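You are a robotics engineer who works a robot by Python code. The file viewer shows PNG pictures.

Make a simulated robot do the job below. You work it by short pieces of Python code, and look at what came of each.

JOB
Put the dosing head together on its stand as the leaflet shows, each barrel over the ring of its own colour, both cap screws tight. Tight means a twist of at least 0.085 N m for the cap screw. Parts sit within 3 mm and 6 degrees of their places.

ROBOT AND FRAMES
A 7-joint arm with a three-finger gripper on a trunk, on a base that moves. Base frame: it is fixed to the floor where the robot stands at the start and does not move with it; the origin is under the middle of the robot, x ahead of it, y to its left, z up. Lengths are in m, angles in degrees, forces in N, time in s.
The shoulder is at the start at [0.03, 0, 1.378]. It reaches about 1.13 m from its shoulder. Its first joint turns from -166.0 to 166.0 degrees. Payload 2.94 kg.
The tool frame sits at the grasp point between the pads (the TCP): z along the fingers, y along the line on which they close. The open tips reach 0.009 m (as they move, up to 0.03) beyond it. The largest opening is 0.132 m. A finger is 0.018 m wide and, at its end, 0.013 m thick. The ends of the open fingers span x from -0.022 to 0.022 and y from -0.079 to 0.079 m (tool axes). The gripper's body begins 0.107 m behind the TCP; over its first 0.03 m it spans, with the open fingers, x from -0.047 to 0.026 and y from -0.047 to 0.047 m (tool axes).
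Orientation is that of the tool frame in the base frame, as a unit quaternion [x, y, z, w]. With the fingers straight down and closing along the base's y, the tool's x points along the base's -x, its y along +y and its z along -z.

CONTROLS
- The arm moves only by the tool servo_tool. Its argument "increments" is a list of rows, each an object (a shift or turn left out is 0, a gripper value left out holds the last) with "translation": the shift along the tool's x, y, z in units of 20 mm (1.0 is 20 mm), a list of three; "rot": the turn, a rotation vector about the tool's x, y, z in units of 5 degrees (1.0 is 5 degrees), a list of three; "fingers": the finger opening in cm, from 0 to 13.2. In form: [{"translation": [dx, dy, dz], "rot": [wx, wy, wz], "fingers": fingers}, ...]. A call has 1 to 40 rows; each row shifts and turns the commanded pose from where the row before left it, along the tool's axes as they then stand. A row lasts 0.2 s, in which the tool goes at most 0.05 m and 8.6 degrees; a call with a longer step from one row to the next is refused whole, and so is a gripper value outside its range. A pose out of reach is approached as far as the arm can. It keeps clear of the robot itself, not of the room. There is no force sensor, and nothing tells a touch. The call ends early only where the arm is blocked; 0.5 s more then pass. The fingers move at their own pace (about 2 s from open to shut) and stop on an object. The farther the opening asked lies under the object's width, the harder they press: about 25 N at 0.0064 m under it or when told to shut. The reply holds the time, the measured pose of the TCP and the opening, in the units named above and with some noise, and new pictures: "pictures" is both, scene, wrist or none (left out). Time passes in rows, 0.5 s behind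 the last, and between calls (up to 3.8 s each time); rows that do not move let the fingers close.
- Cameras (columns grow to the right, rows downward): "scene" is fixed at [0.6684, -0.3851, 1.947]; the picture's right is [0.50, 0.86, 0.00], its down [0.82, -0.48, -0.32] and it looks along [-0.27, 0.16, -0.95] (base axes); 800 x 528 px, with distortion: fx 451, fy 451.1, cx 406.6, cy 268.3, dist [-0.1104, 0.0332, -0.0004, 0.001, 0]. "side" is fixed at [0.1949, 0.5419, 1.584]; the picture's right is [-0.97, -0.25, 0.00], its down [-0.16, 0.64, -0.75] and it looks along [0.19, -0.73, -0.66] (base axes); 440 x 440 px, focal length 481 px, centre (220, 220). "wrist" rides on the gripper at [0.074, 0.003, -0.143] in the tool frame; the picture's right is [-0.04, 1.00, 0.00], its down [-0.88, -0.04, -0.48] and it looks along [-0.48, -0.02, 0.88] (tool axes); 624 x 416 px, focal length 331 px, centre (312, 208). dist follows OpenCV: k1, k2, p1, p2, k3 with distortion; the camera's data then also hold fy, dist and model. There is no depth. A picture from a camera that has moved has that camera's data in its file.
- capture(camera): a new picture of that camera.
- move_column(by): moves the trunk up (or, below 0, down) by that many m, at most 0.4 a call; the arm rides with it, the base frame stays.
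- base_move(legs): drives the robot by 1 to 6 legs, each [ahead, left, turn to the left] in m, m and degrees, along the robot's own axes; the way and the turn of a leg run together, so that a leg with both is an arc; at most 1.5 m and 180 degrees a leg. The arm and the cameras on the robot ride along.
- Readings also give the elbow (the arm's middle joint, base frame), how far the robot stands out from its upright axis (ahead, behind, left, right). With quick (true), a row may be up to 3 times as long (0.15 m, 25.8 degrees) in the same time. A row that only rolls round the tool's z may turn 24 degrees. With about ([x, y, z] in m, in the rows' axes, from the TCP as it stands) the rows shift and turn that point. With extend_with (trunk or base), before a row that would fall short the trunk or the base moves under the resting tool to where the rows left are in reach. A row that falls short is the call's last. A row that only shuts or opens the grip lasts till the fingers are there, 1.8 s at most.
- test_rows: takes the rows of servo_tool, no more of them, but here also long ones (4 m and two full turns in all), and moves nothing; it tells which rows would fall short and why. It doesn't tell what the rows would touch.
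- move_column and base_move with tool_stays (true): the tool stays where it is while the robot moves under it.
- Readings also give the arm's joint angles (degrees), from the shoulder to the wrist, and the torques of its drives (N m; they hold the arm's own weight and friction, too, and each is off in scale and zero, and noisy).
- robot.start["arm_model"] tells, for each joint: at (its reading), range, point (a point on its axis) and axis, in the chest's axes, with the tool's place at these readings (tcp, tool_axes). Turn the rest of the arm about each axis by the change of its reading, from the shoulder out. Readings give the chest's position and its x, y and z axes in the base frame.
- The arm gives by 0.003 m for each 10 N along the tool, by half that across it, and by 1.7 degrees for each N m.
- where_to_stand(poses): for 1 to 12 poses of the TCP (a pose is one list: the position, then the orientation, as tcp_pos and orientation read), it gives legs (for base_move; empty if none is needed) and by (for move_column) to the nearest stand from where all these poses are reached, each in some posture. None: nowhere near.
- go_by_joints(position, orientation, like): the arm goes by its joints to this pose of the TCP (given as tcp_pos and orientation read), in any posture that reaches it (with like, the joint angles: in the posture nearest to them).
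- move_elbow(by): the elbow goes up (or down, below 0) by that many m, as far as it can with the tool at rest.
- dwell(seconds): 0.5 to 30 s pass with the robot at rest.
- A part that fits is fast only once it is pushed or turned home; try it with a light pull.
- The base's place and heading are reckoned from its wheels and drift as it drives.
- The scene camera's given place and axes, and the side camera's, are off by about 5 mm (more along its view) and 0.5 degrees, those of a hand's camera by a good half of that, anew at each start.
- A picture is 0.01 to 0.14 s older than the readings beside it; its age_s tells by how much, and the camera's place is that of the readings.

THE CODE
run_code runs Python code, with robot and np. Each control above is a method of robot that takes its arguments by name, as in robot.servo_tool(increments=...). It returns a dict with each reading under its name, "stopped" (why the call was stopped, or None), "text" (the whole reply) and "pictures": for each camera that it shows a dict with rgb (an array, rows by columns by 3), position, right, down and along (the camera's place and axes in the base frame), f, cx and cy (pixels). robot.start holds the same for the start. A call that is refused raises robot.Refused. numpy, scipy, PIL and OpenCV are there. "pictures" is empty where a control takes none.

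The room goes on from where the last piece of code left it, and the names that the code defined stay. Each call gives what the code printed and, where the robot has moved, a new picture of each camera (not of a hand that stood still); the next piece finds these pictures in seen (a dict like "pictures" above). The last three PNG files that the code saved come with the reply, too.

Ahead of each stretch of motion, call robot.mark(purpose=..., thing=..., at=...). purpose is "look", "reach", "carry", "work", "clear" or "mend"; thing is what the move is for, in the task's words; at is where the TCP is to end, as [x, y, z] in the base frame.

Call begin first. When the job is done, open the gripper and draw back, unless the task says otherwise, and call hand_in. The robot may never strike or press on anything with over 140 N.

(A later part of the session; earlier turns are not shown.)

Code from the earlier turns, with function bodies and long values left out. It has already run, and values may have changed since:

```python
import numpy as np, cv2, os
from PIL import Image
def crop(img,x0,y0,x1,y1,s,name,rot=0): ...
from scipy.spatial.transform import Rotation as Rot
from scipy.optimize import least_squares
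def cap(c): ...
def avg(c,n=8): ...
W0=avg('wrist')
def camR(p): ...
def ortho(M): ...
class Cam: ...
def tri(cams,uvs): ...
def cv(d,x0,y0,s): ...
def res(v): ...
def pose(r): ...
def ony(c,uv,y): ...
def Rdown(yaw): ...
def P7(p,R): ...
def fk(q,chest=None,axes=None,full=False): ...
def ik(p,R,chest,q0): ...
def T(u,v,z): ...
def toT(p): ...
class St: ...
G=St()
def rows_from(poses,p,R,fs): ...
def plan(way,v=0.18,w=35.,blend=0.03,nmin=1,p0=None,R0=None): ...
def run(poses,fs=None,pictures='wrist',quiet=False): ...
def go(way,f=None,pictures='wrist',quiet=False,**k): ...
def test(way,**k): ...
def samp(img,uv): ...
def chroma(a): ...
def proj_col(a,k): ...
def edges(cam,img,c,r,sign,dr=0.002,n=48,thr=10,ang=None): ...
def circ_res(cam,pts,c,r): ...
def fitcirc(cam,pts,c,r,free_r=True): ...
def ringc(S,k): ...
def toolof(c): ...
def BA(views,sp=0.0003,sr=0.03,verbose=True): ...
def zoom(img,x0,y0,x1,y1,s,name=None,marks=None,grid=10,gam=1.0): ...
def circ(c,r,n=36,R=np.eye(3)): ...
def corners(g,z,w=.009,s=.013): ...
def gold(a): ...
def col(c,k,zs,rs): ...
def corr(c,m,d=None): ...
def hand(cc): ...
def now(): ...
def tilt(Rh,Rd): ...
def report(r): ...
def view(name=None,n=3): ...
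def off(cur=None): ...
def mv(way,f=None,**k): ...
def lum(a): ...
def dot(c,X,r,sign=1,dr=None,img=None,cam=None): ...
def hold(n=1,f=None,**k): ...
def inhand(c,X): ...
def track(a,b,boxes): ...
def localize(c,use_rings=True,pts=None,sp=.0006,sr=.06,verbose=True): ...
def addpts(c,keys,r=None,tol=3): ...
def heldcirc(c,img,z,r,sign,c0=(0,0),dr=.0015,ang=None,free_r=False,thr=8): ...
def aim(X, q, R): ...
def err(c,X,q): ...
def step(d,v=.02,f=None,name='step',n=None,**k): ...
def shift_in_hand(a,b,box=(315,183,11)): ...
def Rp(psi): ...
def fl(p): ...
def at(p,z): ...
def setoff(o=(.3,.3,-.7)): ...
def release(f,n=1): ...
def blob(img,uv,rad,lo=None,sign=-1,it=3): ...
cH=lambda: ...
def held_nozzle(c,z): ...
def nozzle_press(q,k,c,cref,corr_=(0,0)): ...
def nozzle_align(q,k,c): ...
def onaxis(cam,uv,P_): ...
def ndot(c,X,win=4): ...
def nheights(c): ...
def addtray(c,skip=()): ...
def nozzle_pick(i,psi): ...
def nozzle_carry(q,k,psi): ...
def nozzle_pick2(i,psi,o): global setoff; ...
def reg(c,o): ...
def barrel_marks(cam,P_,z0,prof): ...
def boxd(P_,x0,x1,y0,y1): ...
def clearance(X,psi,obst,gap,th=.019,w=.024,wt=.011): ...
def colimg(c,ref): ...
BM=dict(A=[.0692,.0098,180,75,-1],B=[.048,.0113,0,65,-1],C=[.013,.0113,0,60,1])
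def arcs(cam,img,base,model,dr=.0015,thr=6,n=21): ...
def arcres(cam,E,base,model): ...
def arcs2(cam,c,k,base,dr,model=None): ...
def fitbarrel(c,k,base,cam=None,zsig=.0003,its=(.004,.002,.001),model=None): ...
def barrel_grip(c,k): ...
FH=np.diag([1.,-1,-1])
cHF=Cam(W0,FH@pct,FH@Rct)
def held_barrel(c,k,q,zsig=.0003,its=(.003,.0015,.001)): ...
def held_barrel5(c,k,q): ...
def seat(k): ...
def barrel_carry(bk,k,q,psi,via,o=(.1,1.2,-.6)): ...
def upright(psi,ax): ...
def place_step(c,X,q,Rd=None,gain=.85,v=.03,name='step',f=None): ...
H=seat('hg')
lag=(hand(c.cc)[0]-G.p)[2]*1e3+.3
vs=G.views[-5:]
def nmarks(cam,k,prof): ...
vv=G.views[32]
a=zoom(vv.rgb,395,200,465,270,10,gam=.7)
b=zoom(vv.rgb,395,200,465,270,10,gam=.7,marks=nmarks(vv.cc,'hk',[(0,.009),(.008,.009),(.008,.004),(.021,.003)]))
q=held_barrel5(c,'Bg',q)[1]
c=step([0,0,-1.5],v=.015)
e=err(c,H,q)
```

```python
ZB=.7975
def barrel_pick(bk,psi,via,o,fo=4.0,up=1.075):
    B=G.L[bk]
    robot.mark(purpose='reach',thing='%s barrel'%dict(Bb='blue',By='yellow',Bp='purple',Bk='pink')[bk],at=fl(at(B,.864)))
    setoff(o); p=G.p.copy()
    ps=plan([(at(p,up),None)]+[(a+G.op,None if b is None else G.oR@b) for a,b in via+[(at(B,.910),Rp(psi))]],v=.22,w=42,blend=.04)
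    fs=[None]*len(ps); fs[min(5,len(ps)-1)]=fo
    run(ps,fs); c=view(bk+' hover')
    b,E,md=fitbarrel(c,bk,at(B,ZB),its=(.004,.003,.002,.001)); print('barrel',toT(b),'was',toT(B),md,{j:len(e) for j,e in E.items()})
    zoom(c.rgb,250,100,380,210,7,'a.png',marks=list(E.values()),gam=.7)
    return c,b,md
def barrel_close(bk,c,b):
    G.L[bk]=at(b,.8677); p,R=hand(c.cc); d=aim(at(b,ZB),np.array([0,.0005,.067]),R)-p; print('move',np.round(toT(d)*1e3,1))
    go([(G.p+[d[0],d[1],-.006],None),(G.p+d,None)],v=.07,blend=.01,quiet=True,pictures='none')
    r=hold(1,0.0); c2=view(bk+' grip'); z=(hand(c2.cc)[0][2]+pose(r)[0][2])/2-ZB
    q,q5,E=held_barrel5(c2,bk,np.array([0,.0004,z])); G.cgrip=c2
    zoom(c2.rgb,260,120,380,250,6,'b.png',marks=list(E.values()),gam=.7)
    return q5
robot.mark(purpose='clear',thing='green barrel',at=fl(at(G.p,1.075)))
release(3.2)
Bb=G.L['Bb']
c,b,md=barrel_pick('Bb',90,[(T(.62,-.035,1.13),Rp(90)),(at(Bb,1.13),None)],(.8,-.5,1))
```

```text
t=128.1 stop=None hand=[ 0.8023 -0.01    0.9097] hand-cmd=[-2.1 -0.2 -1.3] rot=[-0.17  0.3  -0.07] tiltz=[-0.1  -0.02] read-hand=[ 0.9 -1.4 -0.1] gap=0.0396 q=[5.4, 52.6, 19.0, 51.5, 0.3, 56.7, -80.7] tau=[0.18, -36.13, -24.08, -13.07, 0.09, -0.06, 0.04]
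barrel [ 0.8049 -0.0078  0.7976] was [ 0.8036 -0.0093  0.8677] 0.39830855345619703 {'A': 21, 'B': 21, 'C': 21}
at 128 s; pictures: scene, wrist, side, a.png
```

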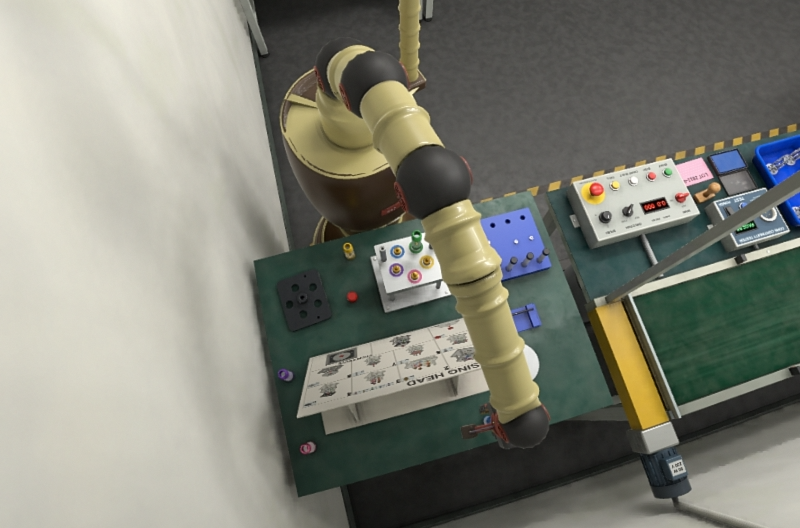

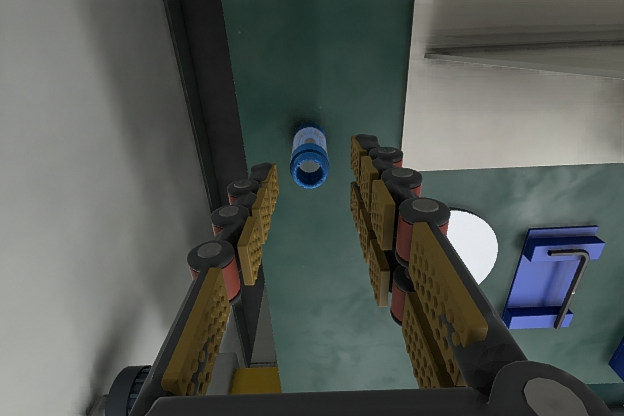

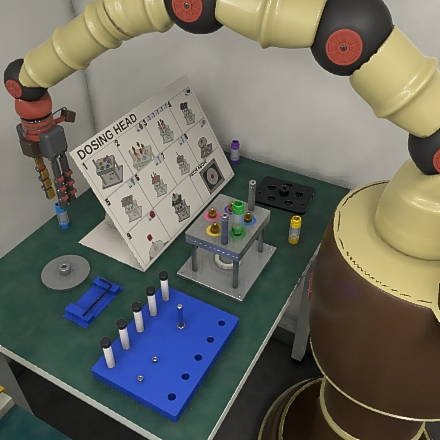

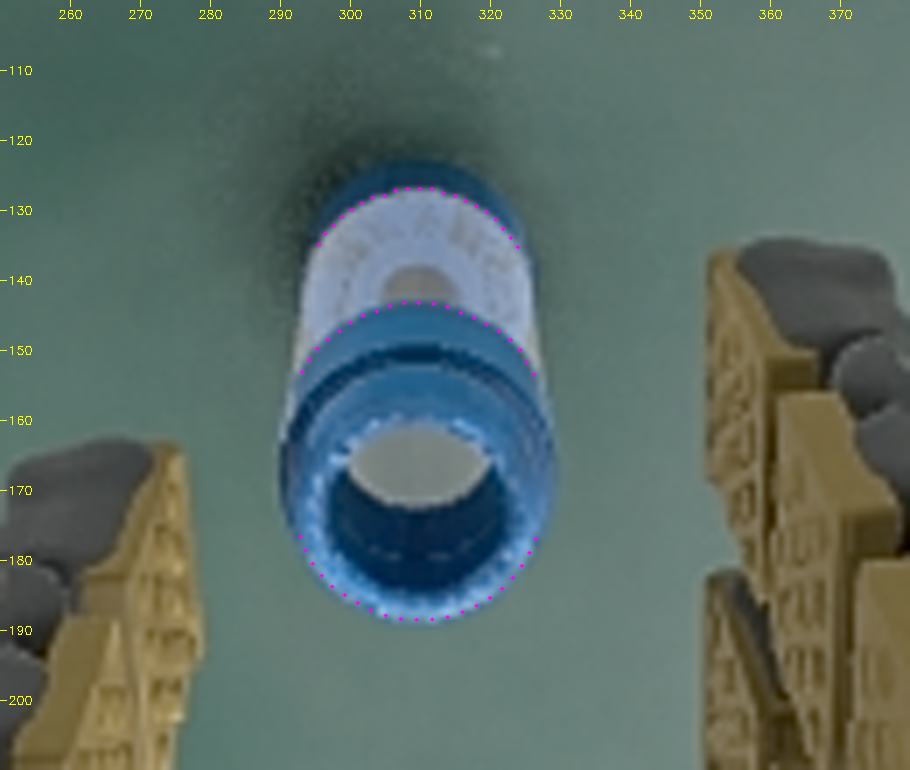

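```python
def barrel_close(bk,c,b):
    G.L[bk]=at(b,.8677); p,R=hand(c.cc); qd=np.array([0,.0006,.067]); d=aim(at(b,ZB),qd,R)-p; print('move',np.round(toT(d)*1e3,1))
    go([(G.p+[d[0],d[1],-.006],None),(G.p+d,None)],v=.07,blend=.01,quiet=True); c1=view(bk+' at'); z=(hand(c1.cc)[0][2]+pose(G.last)[0][2])/2-ZB
    q,E,md=held_barrel(c1,bk,np.array([0,0,z])); print('before closing',q,md)
    e=G.R@np.r_[(q-qd)[:2],0]
    if np.linalg.norm(e)>.001: r=run([(G.p+e*.7,G.R),(G.p+e*.7,G.R)],[None,0.0])
    else: r=hold(1,0.0)
    c2=view(bk+' grip'); z=(z+(hand(c2.cc)[0][2]+pose(r)[0][2])/2-ZB)/2
    q,q5,E=held_barrel5(c2,bk,np.array([0,.0004,z])); G.cgrip=c2
    zoom(c2.rgb,260,120,380,250,6,'b.png',marks=list(E.values()),gam=.7)
    return q5
def held_barrel5(c,k,q):
    q,E,md=held_barrel(c,k,q,its=(.002,.0012,.001))
    def f(x):
        Rb=Rot.from_rotvec([x[2],x[3],0]).as_matrix(); b=np.array([x[0],x[1],0])+FH@q
        cam=Cam(W0,Rb.T@(cHF.pos-b),Rb.T@cHF.R); return np.r_[arcres(cam,E,np.zeros(3),BM)/.3,x[2:]/np.radians(2)]
    s=least_squares(f,np.zeros(4),loss='soft_l1',x_scale=1e-3)
    ax=FH@Rot.from_rotvec([s.x[2],s.x[3],0]).as_matrix()[:,2]; G.ax=np.degrees(ax[:2])
    q5=q+FH@np.array([s.x[0],s.x[1],0]); print('held',q,round(md,2),'with tilt',q5,'axis deg',np.round(G.ax,2),{j:len(e) for j,e in E.items()})
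    return q,q5,E
q=barrel_close('Bb',c,b)
q,c=barrel_carry('Bb','hb',q,95,[(at(Bb,1.155),None),(T(.62,-.05,1.155),None)],o=(-.3,1.5,0)); cref=c
```

```text
move [  3.3   2.2 -45.2]
before closing [0.0018 0.0007 0.0664] 0.2277617812481159
t=130.6 stop=None hand=[ 0.8049 -0.0085  0.8644] hand-cmd=[-2.8  0.4 -1.4] rot=[-0.23  0.1   0.  ] tiltz=[ 0.1  -0.08] read-hand=[ 1.6 -1.6 -0.3] gap=0.0228 q=[5.2, 56.6, 19.3, 49.4, 0.0, 54.3, -80.5] tau=[-0.14, -36.46, -24.15, -12.55, 0.06, 0.01, -0.03]
held [ 0.0003 -0.0002  0.0666] 0.36 with tilt [-0.0001  0.0008  0.0666] axis deg [ 0.47 -1.08] {'A': 21, 'B': 16, 'C': 21}
loc hover Bb {'hk': 77, 'hy': 17, 'hb': 54, 'hp': 73} [] d [ 1.7  -1.21 -0.13] [-0.03  0.01 -0.02] med 0.092 hand [ 0.3639 -0.1185  1.0175] tilt [ 0.08 -0.08] hand-cmd [-1.56 -0.84  0.7 ]
held [ 0.0002 -0.0002  0.0667] 0.43 with tilt [-0.0004  0.0008  0.0667] axis deg [ 0.73 -1.04] {'A': 21, 'B': 17, 'C': 20}
part-target mm [-1.74  0.82 20.63]
at 136 s; pictures: scene, wrist, side, b.png, a.png
```

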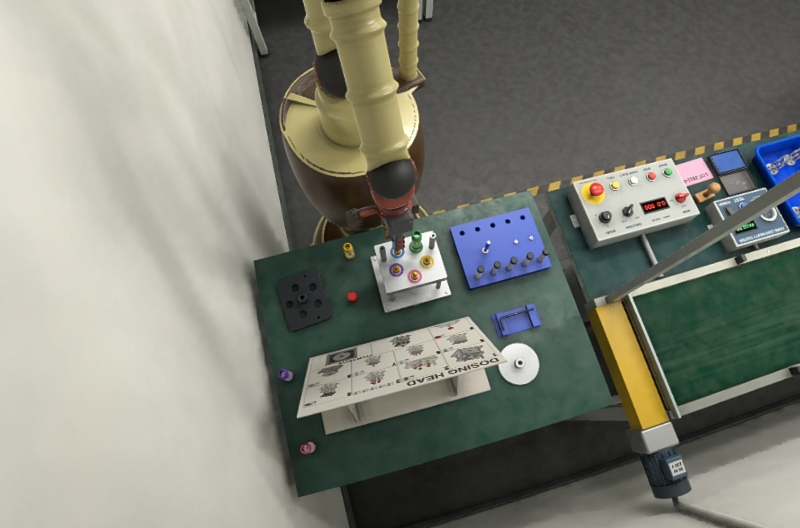

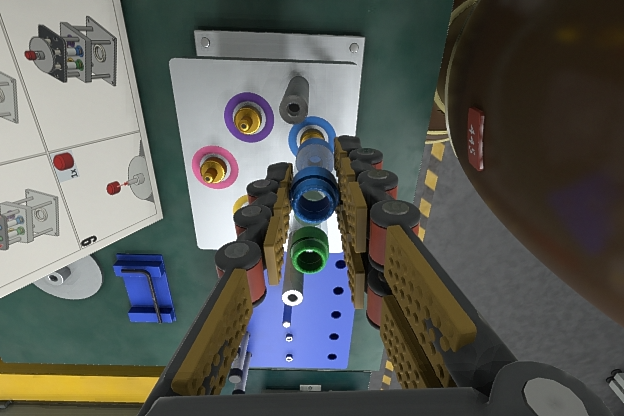

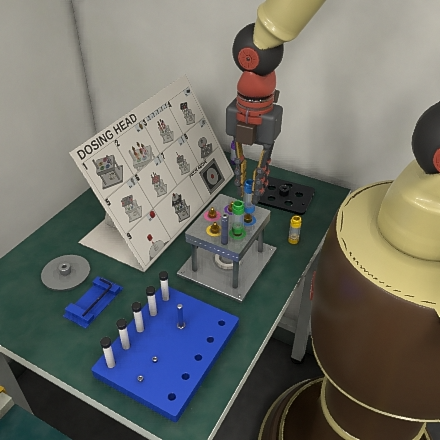

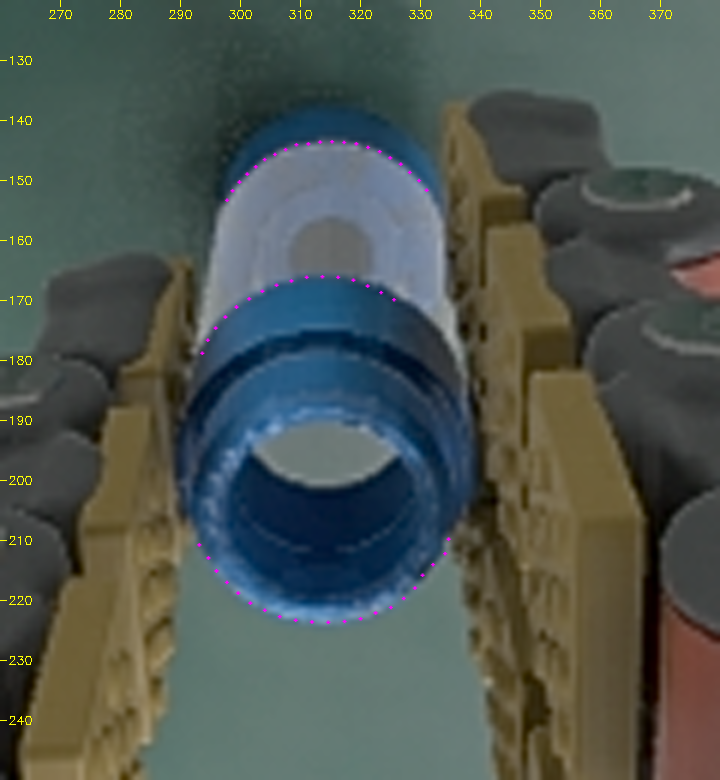

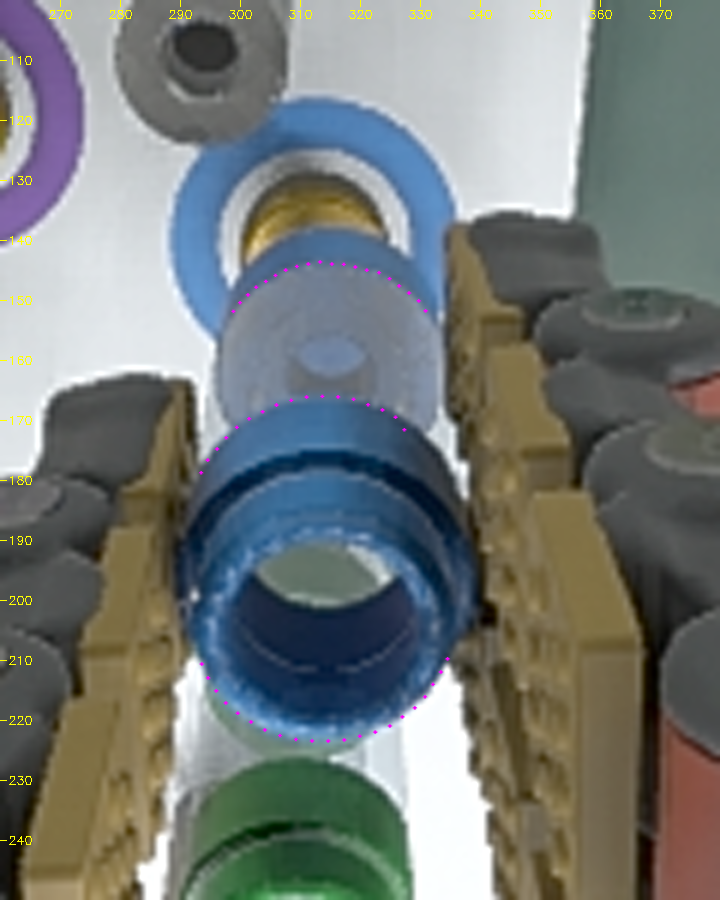

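```python
def barrel_seat(bk,k,psi,c,q):
    H=seat(k); ax=(G.ax[0]*.4,G.ax[1]); q=q.copy(); q[0]=q[0]*.6+.0003*.4
    c=place_step(c,H+[0,0,.0148],q,upright(psi,ax)); e=err(c,H,q)
    if np.hypot(*e[:2])>.9:
        c=step([-e[0]*.7,-e[1]*.6,-1.]); e=err(c,H,q)
    if np.hypot(*e[:2])>1.1: print('OFF'); return c,False
    z0=(hand(c.cc)[0]-G.p)[2]*1e3
    c=step([-e[0]*.4,-e[1]*.3,-(e[2]-8)],v=.025); e=err(c,H,q); lag=(hand(c.cc)[0]-G.p)[2]*1e3-z0; held_barrel5(c,bk,q)
    if lag>1.8: print('CAUGHT',lag); return c,False
    c=step([0,0,-(e[2]+2.)],v=.025); e=err(c,H,q); held_barrel5(c,bk,q)
    return c,e[2]<1.2
c,ok=barrel_seat('Bb','hb',95,c,q); print(ok)
zoom(c.rgb,260,100,380,290,5,'a.png',gam=.7)
```

```text
loc step {'hk': 77, 'hb': 45, 'hp': 74} [] d [ 0.73 -0.67  0.11] [-0.03  0.01 -0.04] med 0.1 hand [ 0.365  -0.1187  1.0107] tilt [ 0.84 -0.32] hand-cmd [-0.81 -0.64 -0.29]
   137.1 None 0.0228 [10.7, -15.8, 40.2, 123.4, -0.4, 31.3, -90.5] [0.69, -10.48, -15.66, -9.33, 0.09, -0.01, -0.06]
part-target mm [ 0.23  0.14 13.8 ]
loc step {'hk': 78, 'hb': 37, 'hp': 74} [] d [ 0.88 -2.26  0.17] [-0.03  0.01 -0.  ] med 0.101 hand [ 0.3653 -0.1191  1.0053] tilt [ 0.87 -0.26] hand-cmd [-0.37 -1.08  0.05]
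   138.2 None 0.0228 [10.8, -15.3, 40.7, 123.2, -0.4, 30.5, -90.6] [0.53, -10.94, -15.75, -8.99, -0.03, -0.03, -0.03]
part-target mm [ 0.6  -0.26  8.35]
held [ 0.0002 -0.0002  0.0668] 0.44 with tilt [-0.0004  0.0007  0.0668] axis deg [ 0.71 -0.97] {'A': 21, 'B': 18, 'C': 21}
loc step {'hk': 75, 'hy': 10, 'hb': 28, 'hp': 71} [] d [ 2.14 -1.91  0.77] [-0.03  0.01  0.03] med 0.078 hand [ 0.3648 -0.1191  0.9972] tilt [ 0.72 -0.28] hand-cmd [-0.86 -1.04  2.29]
   139.2 None 0.0228 [10.8, -14.5, 41.5, 123.0, -0.5, 29.2, -90.5] [0.71, -9.07, -13.77, -8.3, 0.02, -0.42, -0.05]
part-target mm [-0.05 -0.25  0.23]
held [ 0.0002 -0.0001  0.0668] 0.38 with tilt [-0.0003  0.0008  0.0668] axis deg [ 0.56 -1.04] {'A': 21, 'B': 16, 'C': 21}
True
at 139 s; pictures: scene, wrist, side, a.png
```

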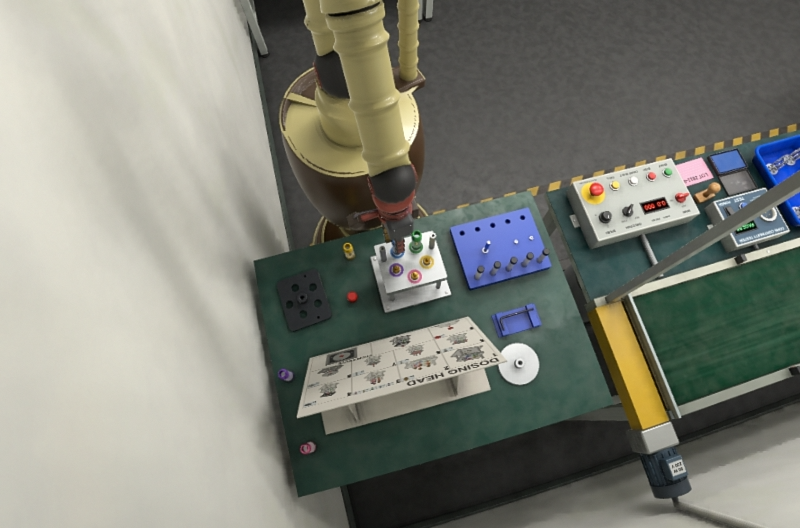

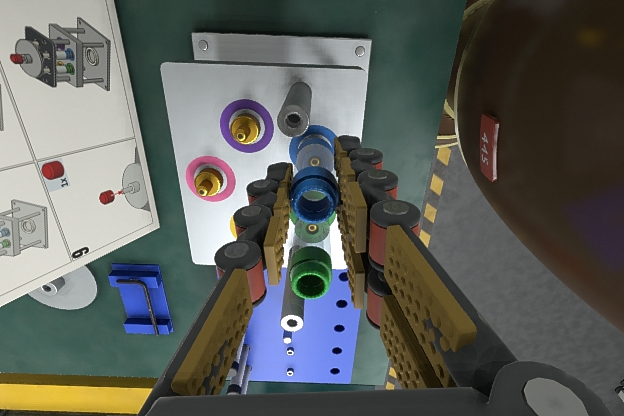

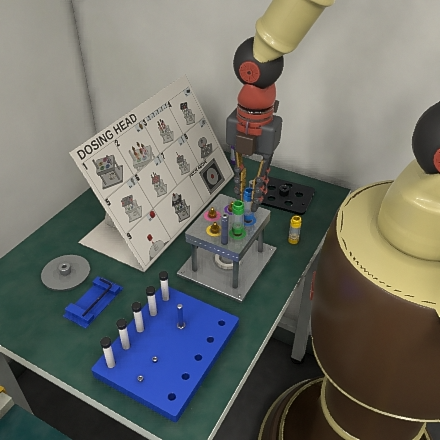

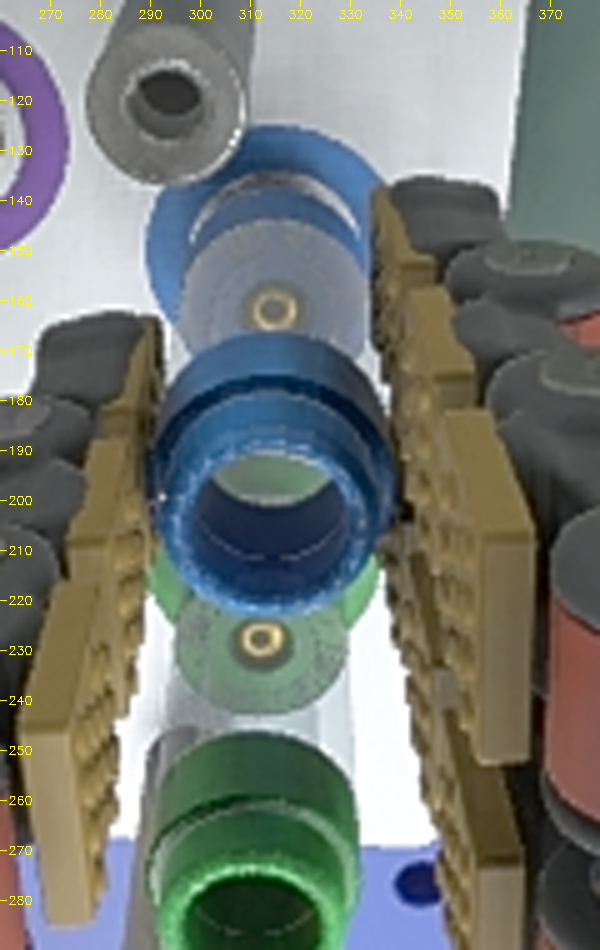

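```python
robot.mark(purpose='clear',thing='blue barrel',at=fl(at(G.p,1.06)))
release(3.2)
By=G.L['By']
test([(at(G.p,1.06),None),(at(By,1.06),Rp(50)),(at(By,.864),Rp(30))])
c,b,md=barrel_pick('By',30,[(at(By,1.055),Rp(50))],(0,1,0),up=1.055)
```

```text
every row is in reach
t=143.8 stop=None hand=[ 0.3    -0.2343  0.9112] hand-cmd=[2.6 0.8 1.2] rot=[ 0.08  0.18 -0.18] tiltz=[0.02 0.23] read-hand=[-1.9 -0.1 -0.4] gap=0.04 q=[34.7, -11.1, 51.4, 125.1, 1.4, 14.6, -51.1] tau=[-0.12, -10.56, -14.62, -4.88, 0.02, -0.03, -0.02]
barrel [ 0.2983 -0.2363  0.7975] was [ 0.2975 -0.2361  0.8672] 0.19162043182314925 {'A': 21, 'B': 21, 'C': 20}
at 144 s; pictures: scene, wrist, side, a.png
```

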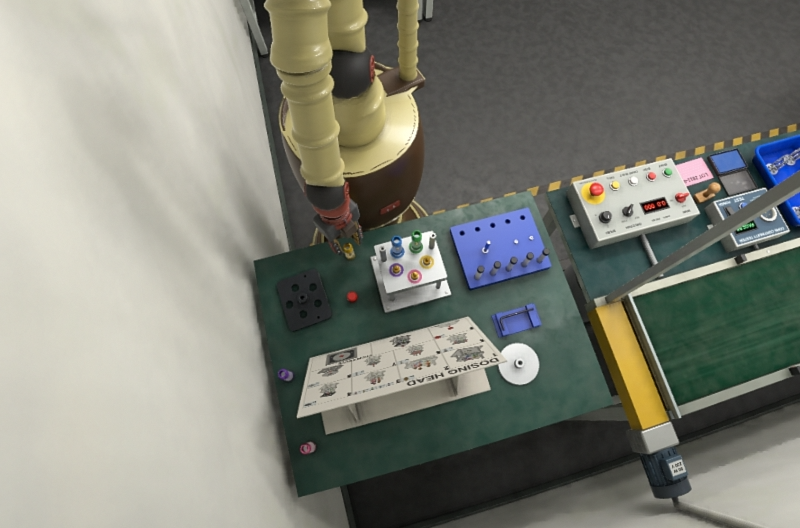

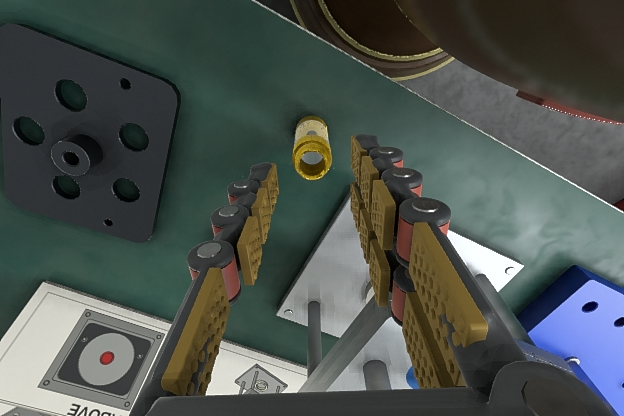

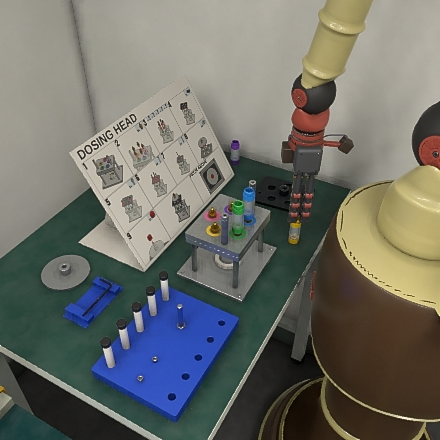

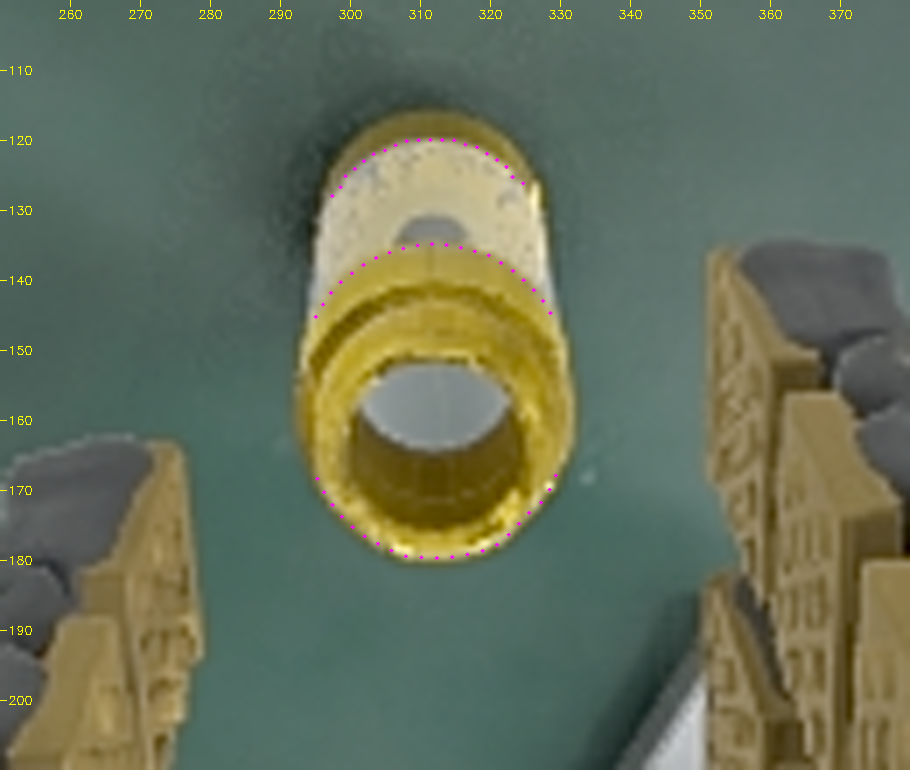

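```python
vPl=c
q=barrel_close('By',c,b)
q,c=barrel_carry('By','hy',q,-23,[(at(By,1.095),Rp(15))],o=(0,1.2,0)); cref=c
```

```text
move [ -1.4  -2.8 -46.7]
before closing [-0.0016 -0.0009  0.0655] 0.17031930433359885
t=146.3 stop=None hand=[ 0.2964 -0.2376  0.8622] hand-cmd=[-1.2  0.6 -1.1] rot=[ 0.11  0.32 -0.21] tiltz=[-0.12  0.26] read-hand=[ 0.4 -1.  -0.3] gap=0.023 q=[35.5, -5.5, 56.9, 120.9, 2.5, 7.8, -53.1] tau=[-0.06, -12.92, -14.37, -3.64, -0.06, 0.13, 0.01]
held [-0.0014  0.      0.065 ] 0.15 with tilt [-0.0015  0.      0.065 ] axis deg [0.13 0.01] {'A': 21, 'B': 21, 'C': 21}
loc hover By {'hy': 48, 'hg': 35, 'hb': 35, 'hp': 64} [] d [-0.64  0.53 -0.29] [ 0.02  0.02 -0.01] med 0.051 hand [ 0.406  -0.0562  1.0149] tilt [-0.1   0.34] hand-cmd [-1.94 -0.4  -0.33]
held [-0.0014  0.0001  0.0651] 0.21 with tilt [-0.0017 -0.0001  0.0651] axis deg [0.34 0.17] {'A': 21, 'B': 21, 'C': 20}
part-target mm [-1.86  1.01 19.6 ]
at 151 s; pictures: scene, wrist, side, b.png, a.png
```

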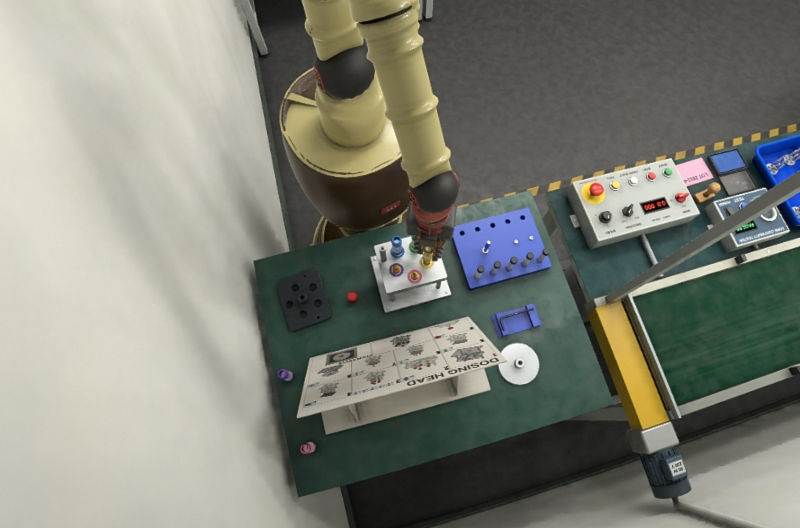

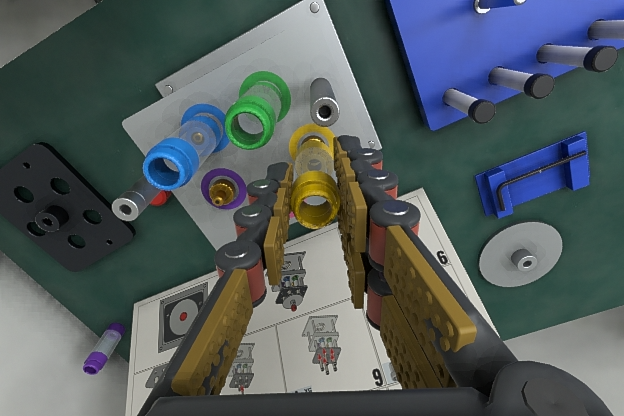

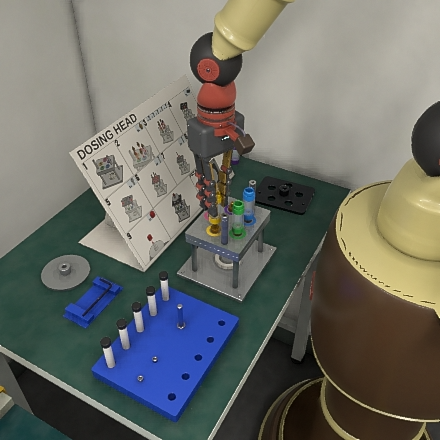

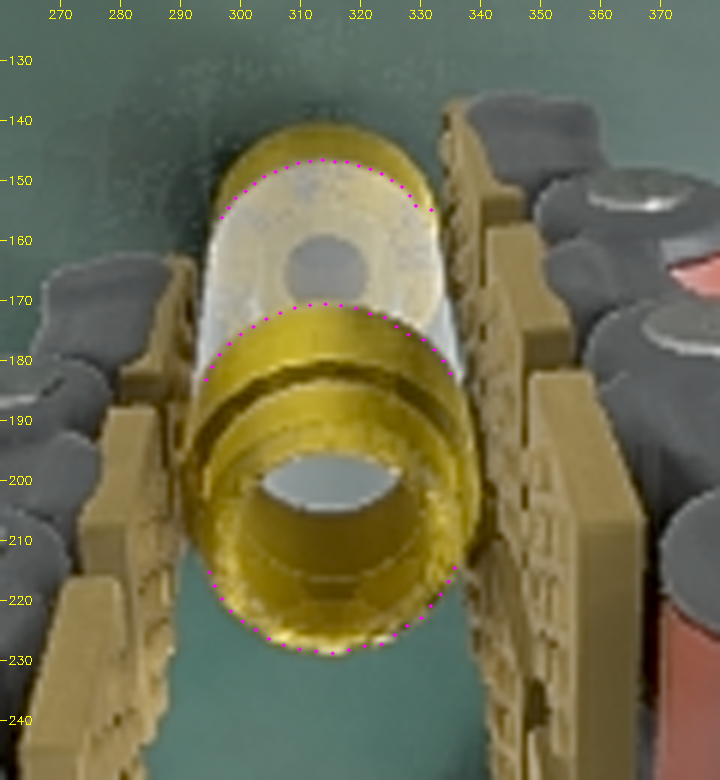

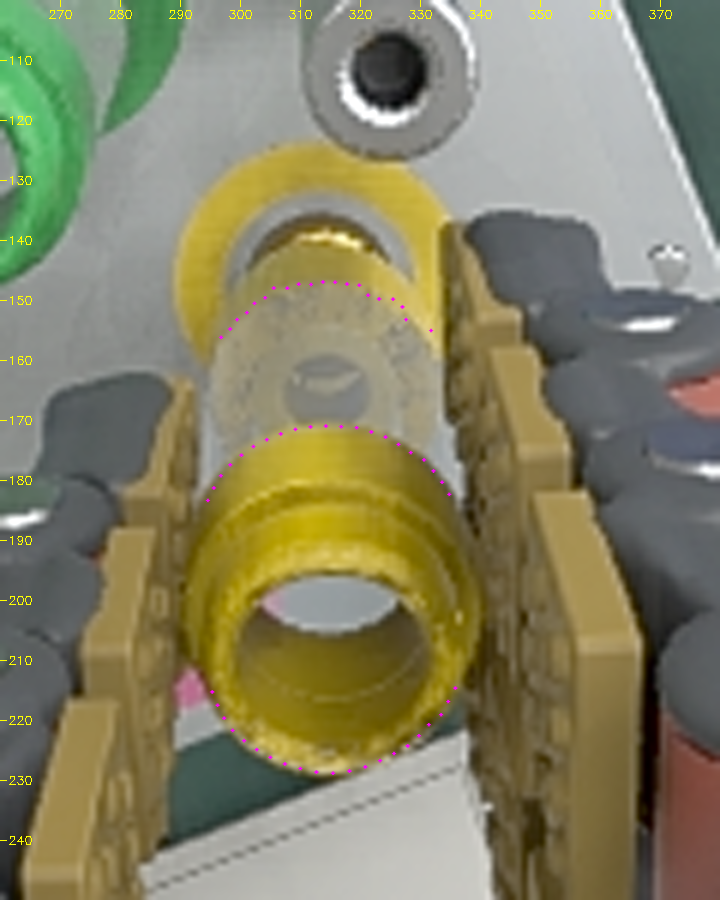

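```python
def barrel_seat(bk,k,psi,c,q):
    H=seat(k); q0,q,E=held_barrel5(c,bk,q); ax=(G.ax[0]*.4,G.ax[1]); q=q.copy(); q[0]=q[0]*.5+q0[0]*.5
    c=place_step(c,H+[0,0,.0148],q,upright(psi,ax)); e=err(c,H,q)
    if np.hypot(*e[:2])>.9:
        c=step([-e[0]*.7,-e[1]*.6,-1.]); e=err(c,H,q)
    if np.hypot(*e[:2])>1.1: print('OFF'); return c,False
    z0=(hand(c.cc)[0]-G.p)[2]*1e3
    c=step([-e[0]*.4,-e[1]*.3,-(e[2]-8)],v=.025); e=err(c,H,q); lag=(hand(c.cc)[0]-G.p)[2]*1e3-z0; held_barrel5(c,bk,q)
    if lag>1.8: print('CAUGHT',lag); return c,False
    c=step([0,0,-(e[2]+2.)],v=.025); e=err(c,H,q); held_barrel5(c,bk,q)
    return c,e[2]<1.2
c,ok=barrel_seat('By','hy',-23,c,q); print(ok)
zoom(c.rgb,260,100,380,290,5,'a.png',gam=.7)
```

```text
held [-0.0015  0.0001  0.0652] 0.22 with tilt [-0.0018 -0.0002  0.0652] axis deg [0.36 0.26] {'A': 21, 'B': 21, 'C': 21}
loc step {'hy': 50, 'hg': 36, 'hb': 33, 'hp': 68} [] d [ 0.13  0.42 -1.24] [ 0.02 -0.01  0.  ] med 0.05 hand [ 0.4085 -0.0567  1.0108] tilt [-0.12  0.19] hand-cmd [-1.06 -0.1   0.3 ]
   152.0 None 0.023 [2.2, -7.6, 37.0, 117.1, 0.4, 33.4, 35.6] [0.22, -13.87, -16.36, -9.26, 0.19, -0.13, -0.08]
part-target mm [ 0.47  0.31 15.43]
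loc step {'hy': 43, 'hg': 34, 'hb': 32, 'hp': 66} [] d [ 0.66  0.68 -0.52] [ 0.02 -0.03  0.01] med 0.05 hand [ 0.408  -0.0572  1.0028] tilt [-0.26  0.18] hand-cmd [-1.33 -0.47 -0.21]
   152.9 None 0.023 [2.3, -7.0, 37.6, 116.9, 0.5, 32.3, 35.4] [0.11, -13.86, -16.87, -9.65, -0.14, -0.2, -0.01]
part-target mm [-0.15 -0.17  7.49]
held [-0.0015  0.0002  0.0652] 0.16 with tilt [-0.0018 -0.      0.0652] axis deg [0.32 0.16] {'A': 21, 'B': 21, 'C': 20}
loc step {'hy': 32, 'hg': 37, 'hb': 30, 'hp': 66} [] d [ 0.22 -0.3  -0.66] [0.01 0.02 0.09] med 0.063 hand [ 0.4076 -0.0571  0.9954] tilt [ 0.32 -0.02] hand-cmd [-1.7  -0.37  1.84]
   153.8 None 0.023 [2.0, -6.6, 38.3, 117.0, -0.2, 30.9, 36.3] [-0.32, -12.76, -14.68, -8.48, 0.1, -0.45, -0.09]
part-target mm [ 0.14 -0.29  0.06]
held [-0.0015  0.0001  0.0652] 0.19 with tilt [-0.0013  0.0002  0.0652] axis deg [-0.27 -0.09] {'A': 21, 'B': 21, 'C': 21}
True
at 154 s; pictures: scene, wrist, side, a.png
```

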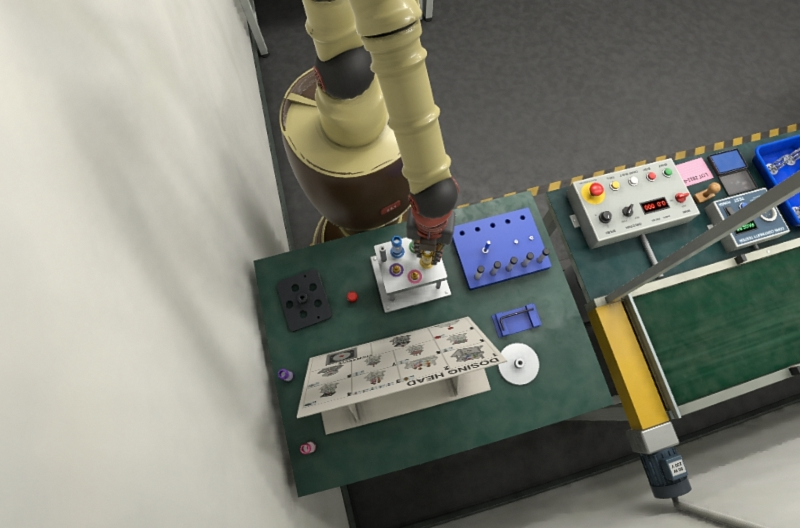

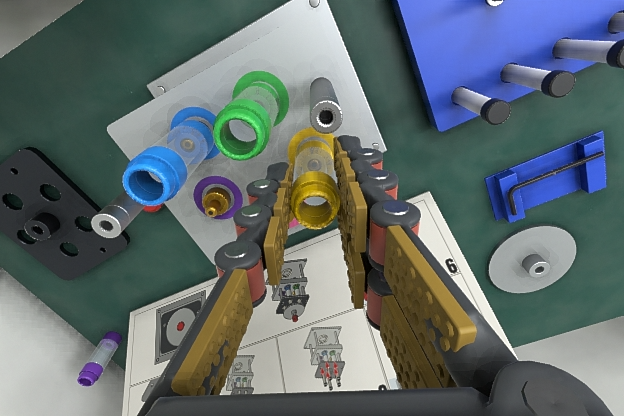

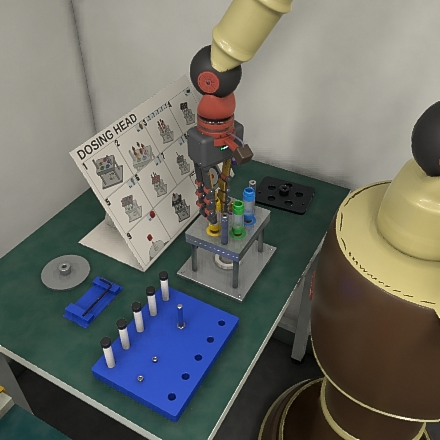

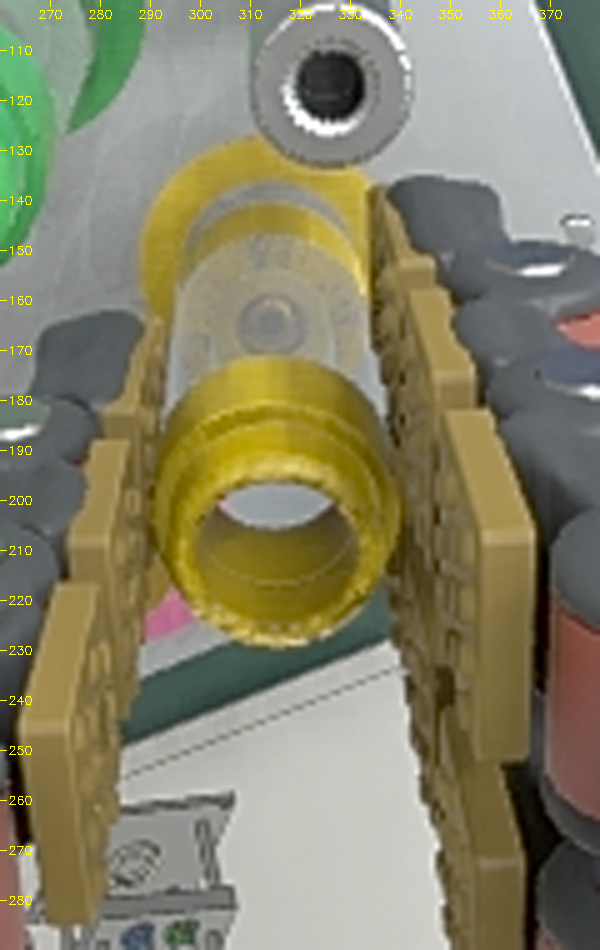

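```python
b,E,md=fitbarrel(c,'Bp',at(G.L['Bp'],ZB),its=(.004,.003,.002)); print(toT(b),md)
G.L['Bp']=at((b+G.L['Bp'])/2,.8677); Bp=G.L['Bp']
robot.mark(purpose='clear',thing='yellow barrel',at=fl(at(G.p,1.06)))
release(3.2)
c,b,md=barrel_pick('Bp',0,[(at(Bp,1.055)+T(-.02,.012,0),Rp(0)),(at(Bp,.96)+T(0,.003,0),None)],(1,1,1),fo=3.8,up=1.055)
```

```text
[ 0.5727 -0.4602  0.7975] 0.10527769654011909
t=159.4 stop=None hand=[ 0.5717 -0.4593  0.9085] hand-cmd=[-2.5 -0.9 -2.5] rot=[-0.18  0.07 -0.13] tiltz=[ 0.13 -0.03] read-hand=[-2.1 -0.3  1.2] gap=0.0377 q=[45.6, 29.0, 31.6, 80.4, 0.3, 38.5, -30.8] tau=[0.58, -28.8, -21.47, -9.83, -0.01, 0.01, -0.06]
barrel [ 0.5734 -0.4608  0.7975] was [ 0.5733 -0.4594  0.8677] 0.1691161499342799 {'A': 21, 'B': 21, 'C': 21}
at 159 s; pictures: scene, wrist, side, a.png
```

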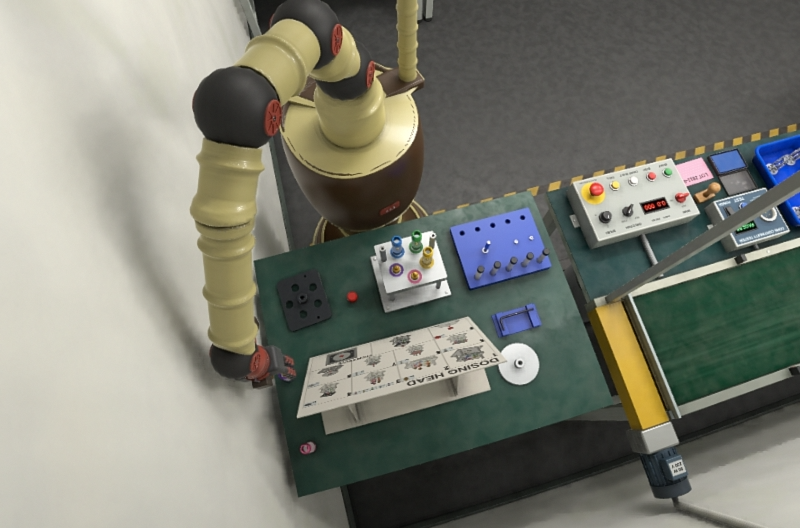

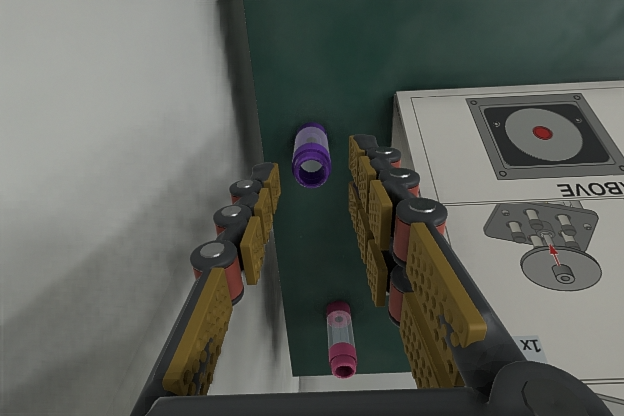

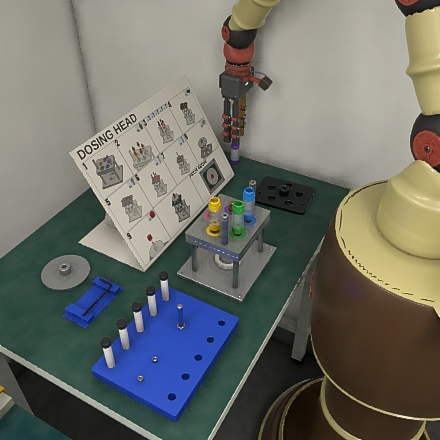

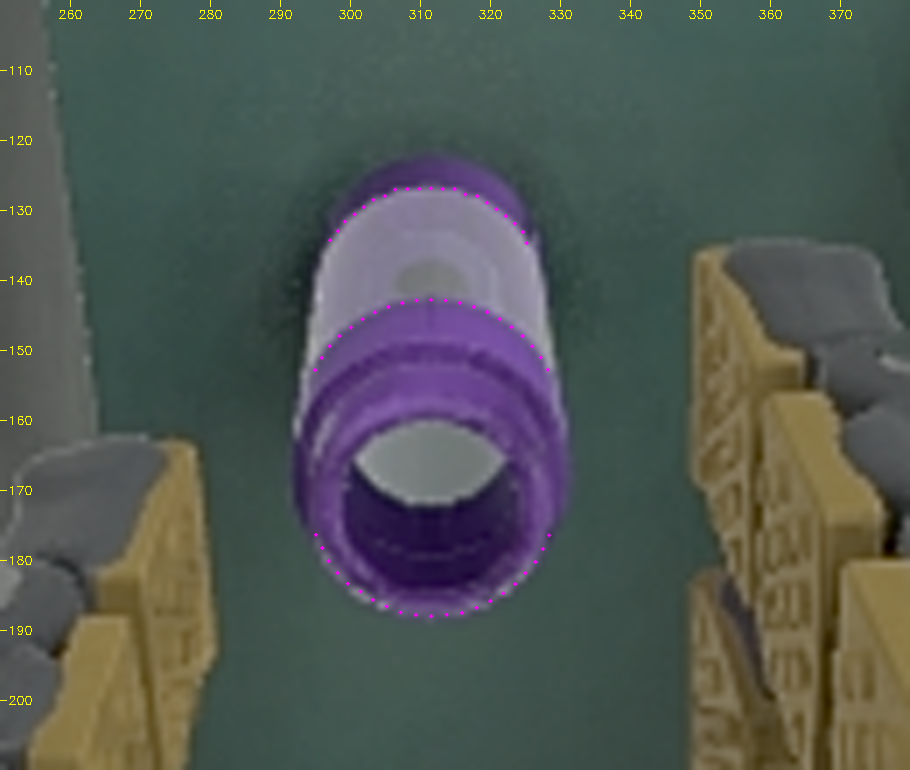

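```python
bk_,E,md=fitbarrel(c,'Bk',at(G.L['Bk'],ZB),its=(.004,.003,.002,.001)); print('pink',toT(bk_),md); G.L['Bk']=at(bk_,.8677)
vLf=c
def barrel_close(bk,c,b):
    G.L[bk]=at(b,.8677); p,R=hand(c.cc); qd=np.array([0,.0003,.067]); d=aim(at(b,ZB),qd,R)-p; d[:2]*=.75; print('move',np.round(toT(d)*1e3,1))
    go([(G.p+[d[0],d[1],-.006],None),(G.p+d,None)],v=.07,blend=.01,quiet=True); c1=view(bk+' at'); z=(hand(c1.cc)[0][2]+pose(G.last)[0][2])/2-ZB
    q,E,md=held_barrel(c1,bk,np.array([0,0,z])); print('before closing',q,md)
    e=G.R@np.r_[(q-qd)[:2],0]
    if np.linalg.norm(e)>.0012: r=run([(G.p+e*.7,G.R),(G.p+e*.7,G.R)],[None,0.0])
    else: r=hold(1,0.0)
    c2=view(bk+' grip'); z=(z+(hand(c2.cc)[0][2]+pose(r)[0][2])/2-ZB)/2
    q,q5,E=held_barrel5(c2,bk,np.array([0,.0004,z])); G.cgrip=c2
    zoom(c2.rgb,260,120,380,250,6,'b.png',marks=list(E.values()),gam=.7)
    return q5
q=barrel_close('Bp',c,b)
q,c=barrel_carry('Bp','hp',q,-8,[(at(Bp,.97),None),(at(Bp,1.095)+T(-.04,.04,0),None)],o=(.8,.8,0)); cref=c
zoom(vLf.rgb,440,85,624,365,4,'c.png',gam=.7)
```

```text
pink [ 0.7537 -0.4427  0.7975] 0.07261196593113799
move [  1.1  -1.3 -44. ]
before closing [ 0.0017 -0.0001  0.069 ] 0.15091804983398868
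t=161.9 stop=None hand=[ 0.5743 -0.4615  0.8664] hand-cmd=[ 0.1 -1.5 -0.5] rot=[-0.1   0.08  0.17] tiltz=[0.12 0.05] read-hand=[-0.6  0.3 -0.7] gap=0.0227 q=[45.7, 33.1, 32.7, 78.3, 0.3, 35.6, -31.3] tau=[0.44, -29.99, -20.98, -9.01, 0.16, 0.04, -0.06]
held [0.0005 0.0005 0.0687] 0.21 with tilt [0.0007 0.0009 0.0687] axis deg [-0.23 -0.41] {'A': 21, 'B': 20, 'C': 21}
loc hover Bp {'hk': 22, 'hy': 48, 'hg': 40, 'hb': 32, 'hp': 48} [] d [-0.78  0.21 -0.01] [ 0.01  0.04 -0.02] med 0.081 hand [ 0.4093 -0.134   1.0188] tilt [-0.1   0.33] hand-cmd [-1.62 -0.36 -0.17]
held [0.0004 0.0005 0.0688] 0.19 with tilt [0.0004 0.0009 0.0688] axis deg [-0.  -0.4] {'A': 21, 'B': 21, 'C': 20}
part-target mm [-0.72  0.78 19.83]
at 167 s; pictures: scene, wrist, side, b.png, a.png, c.png
```

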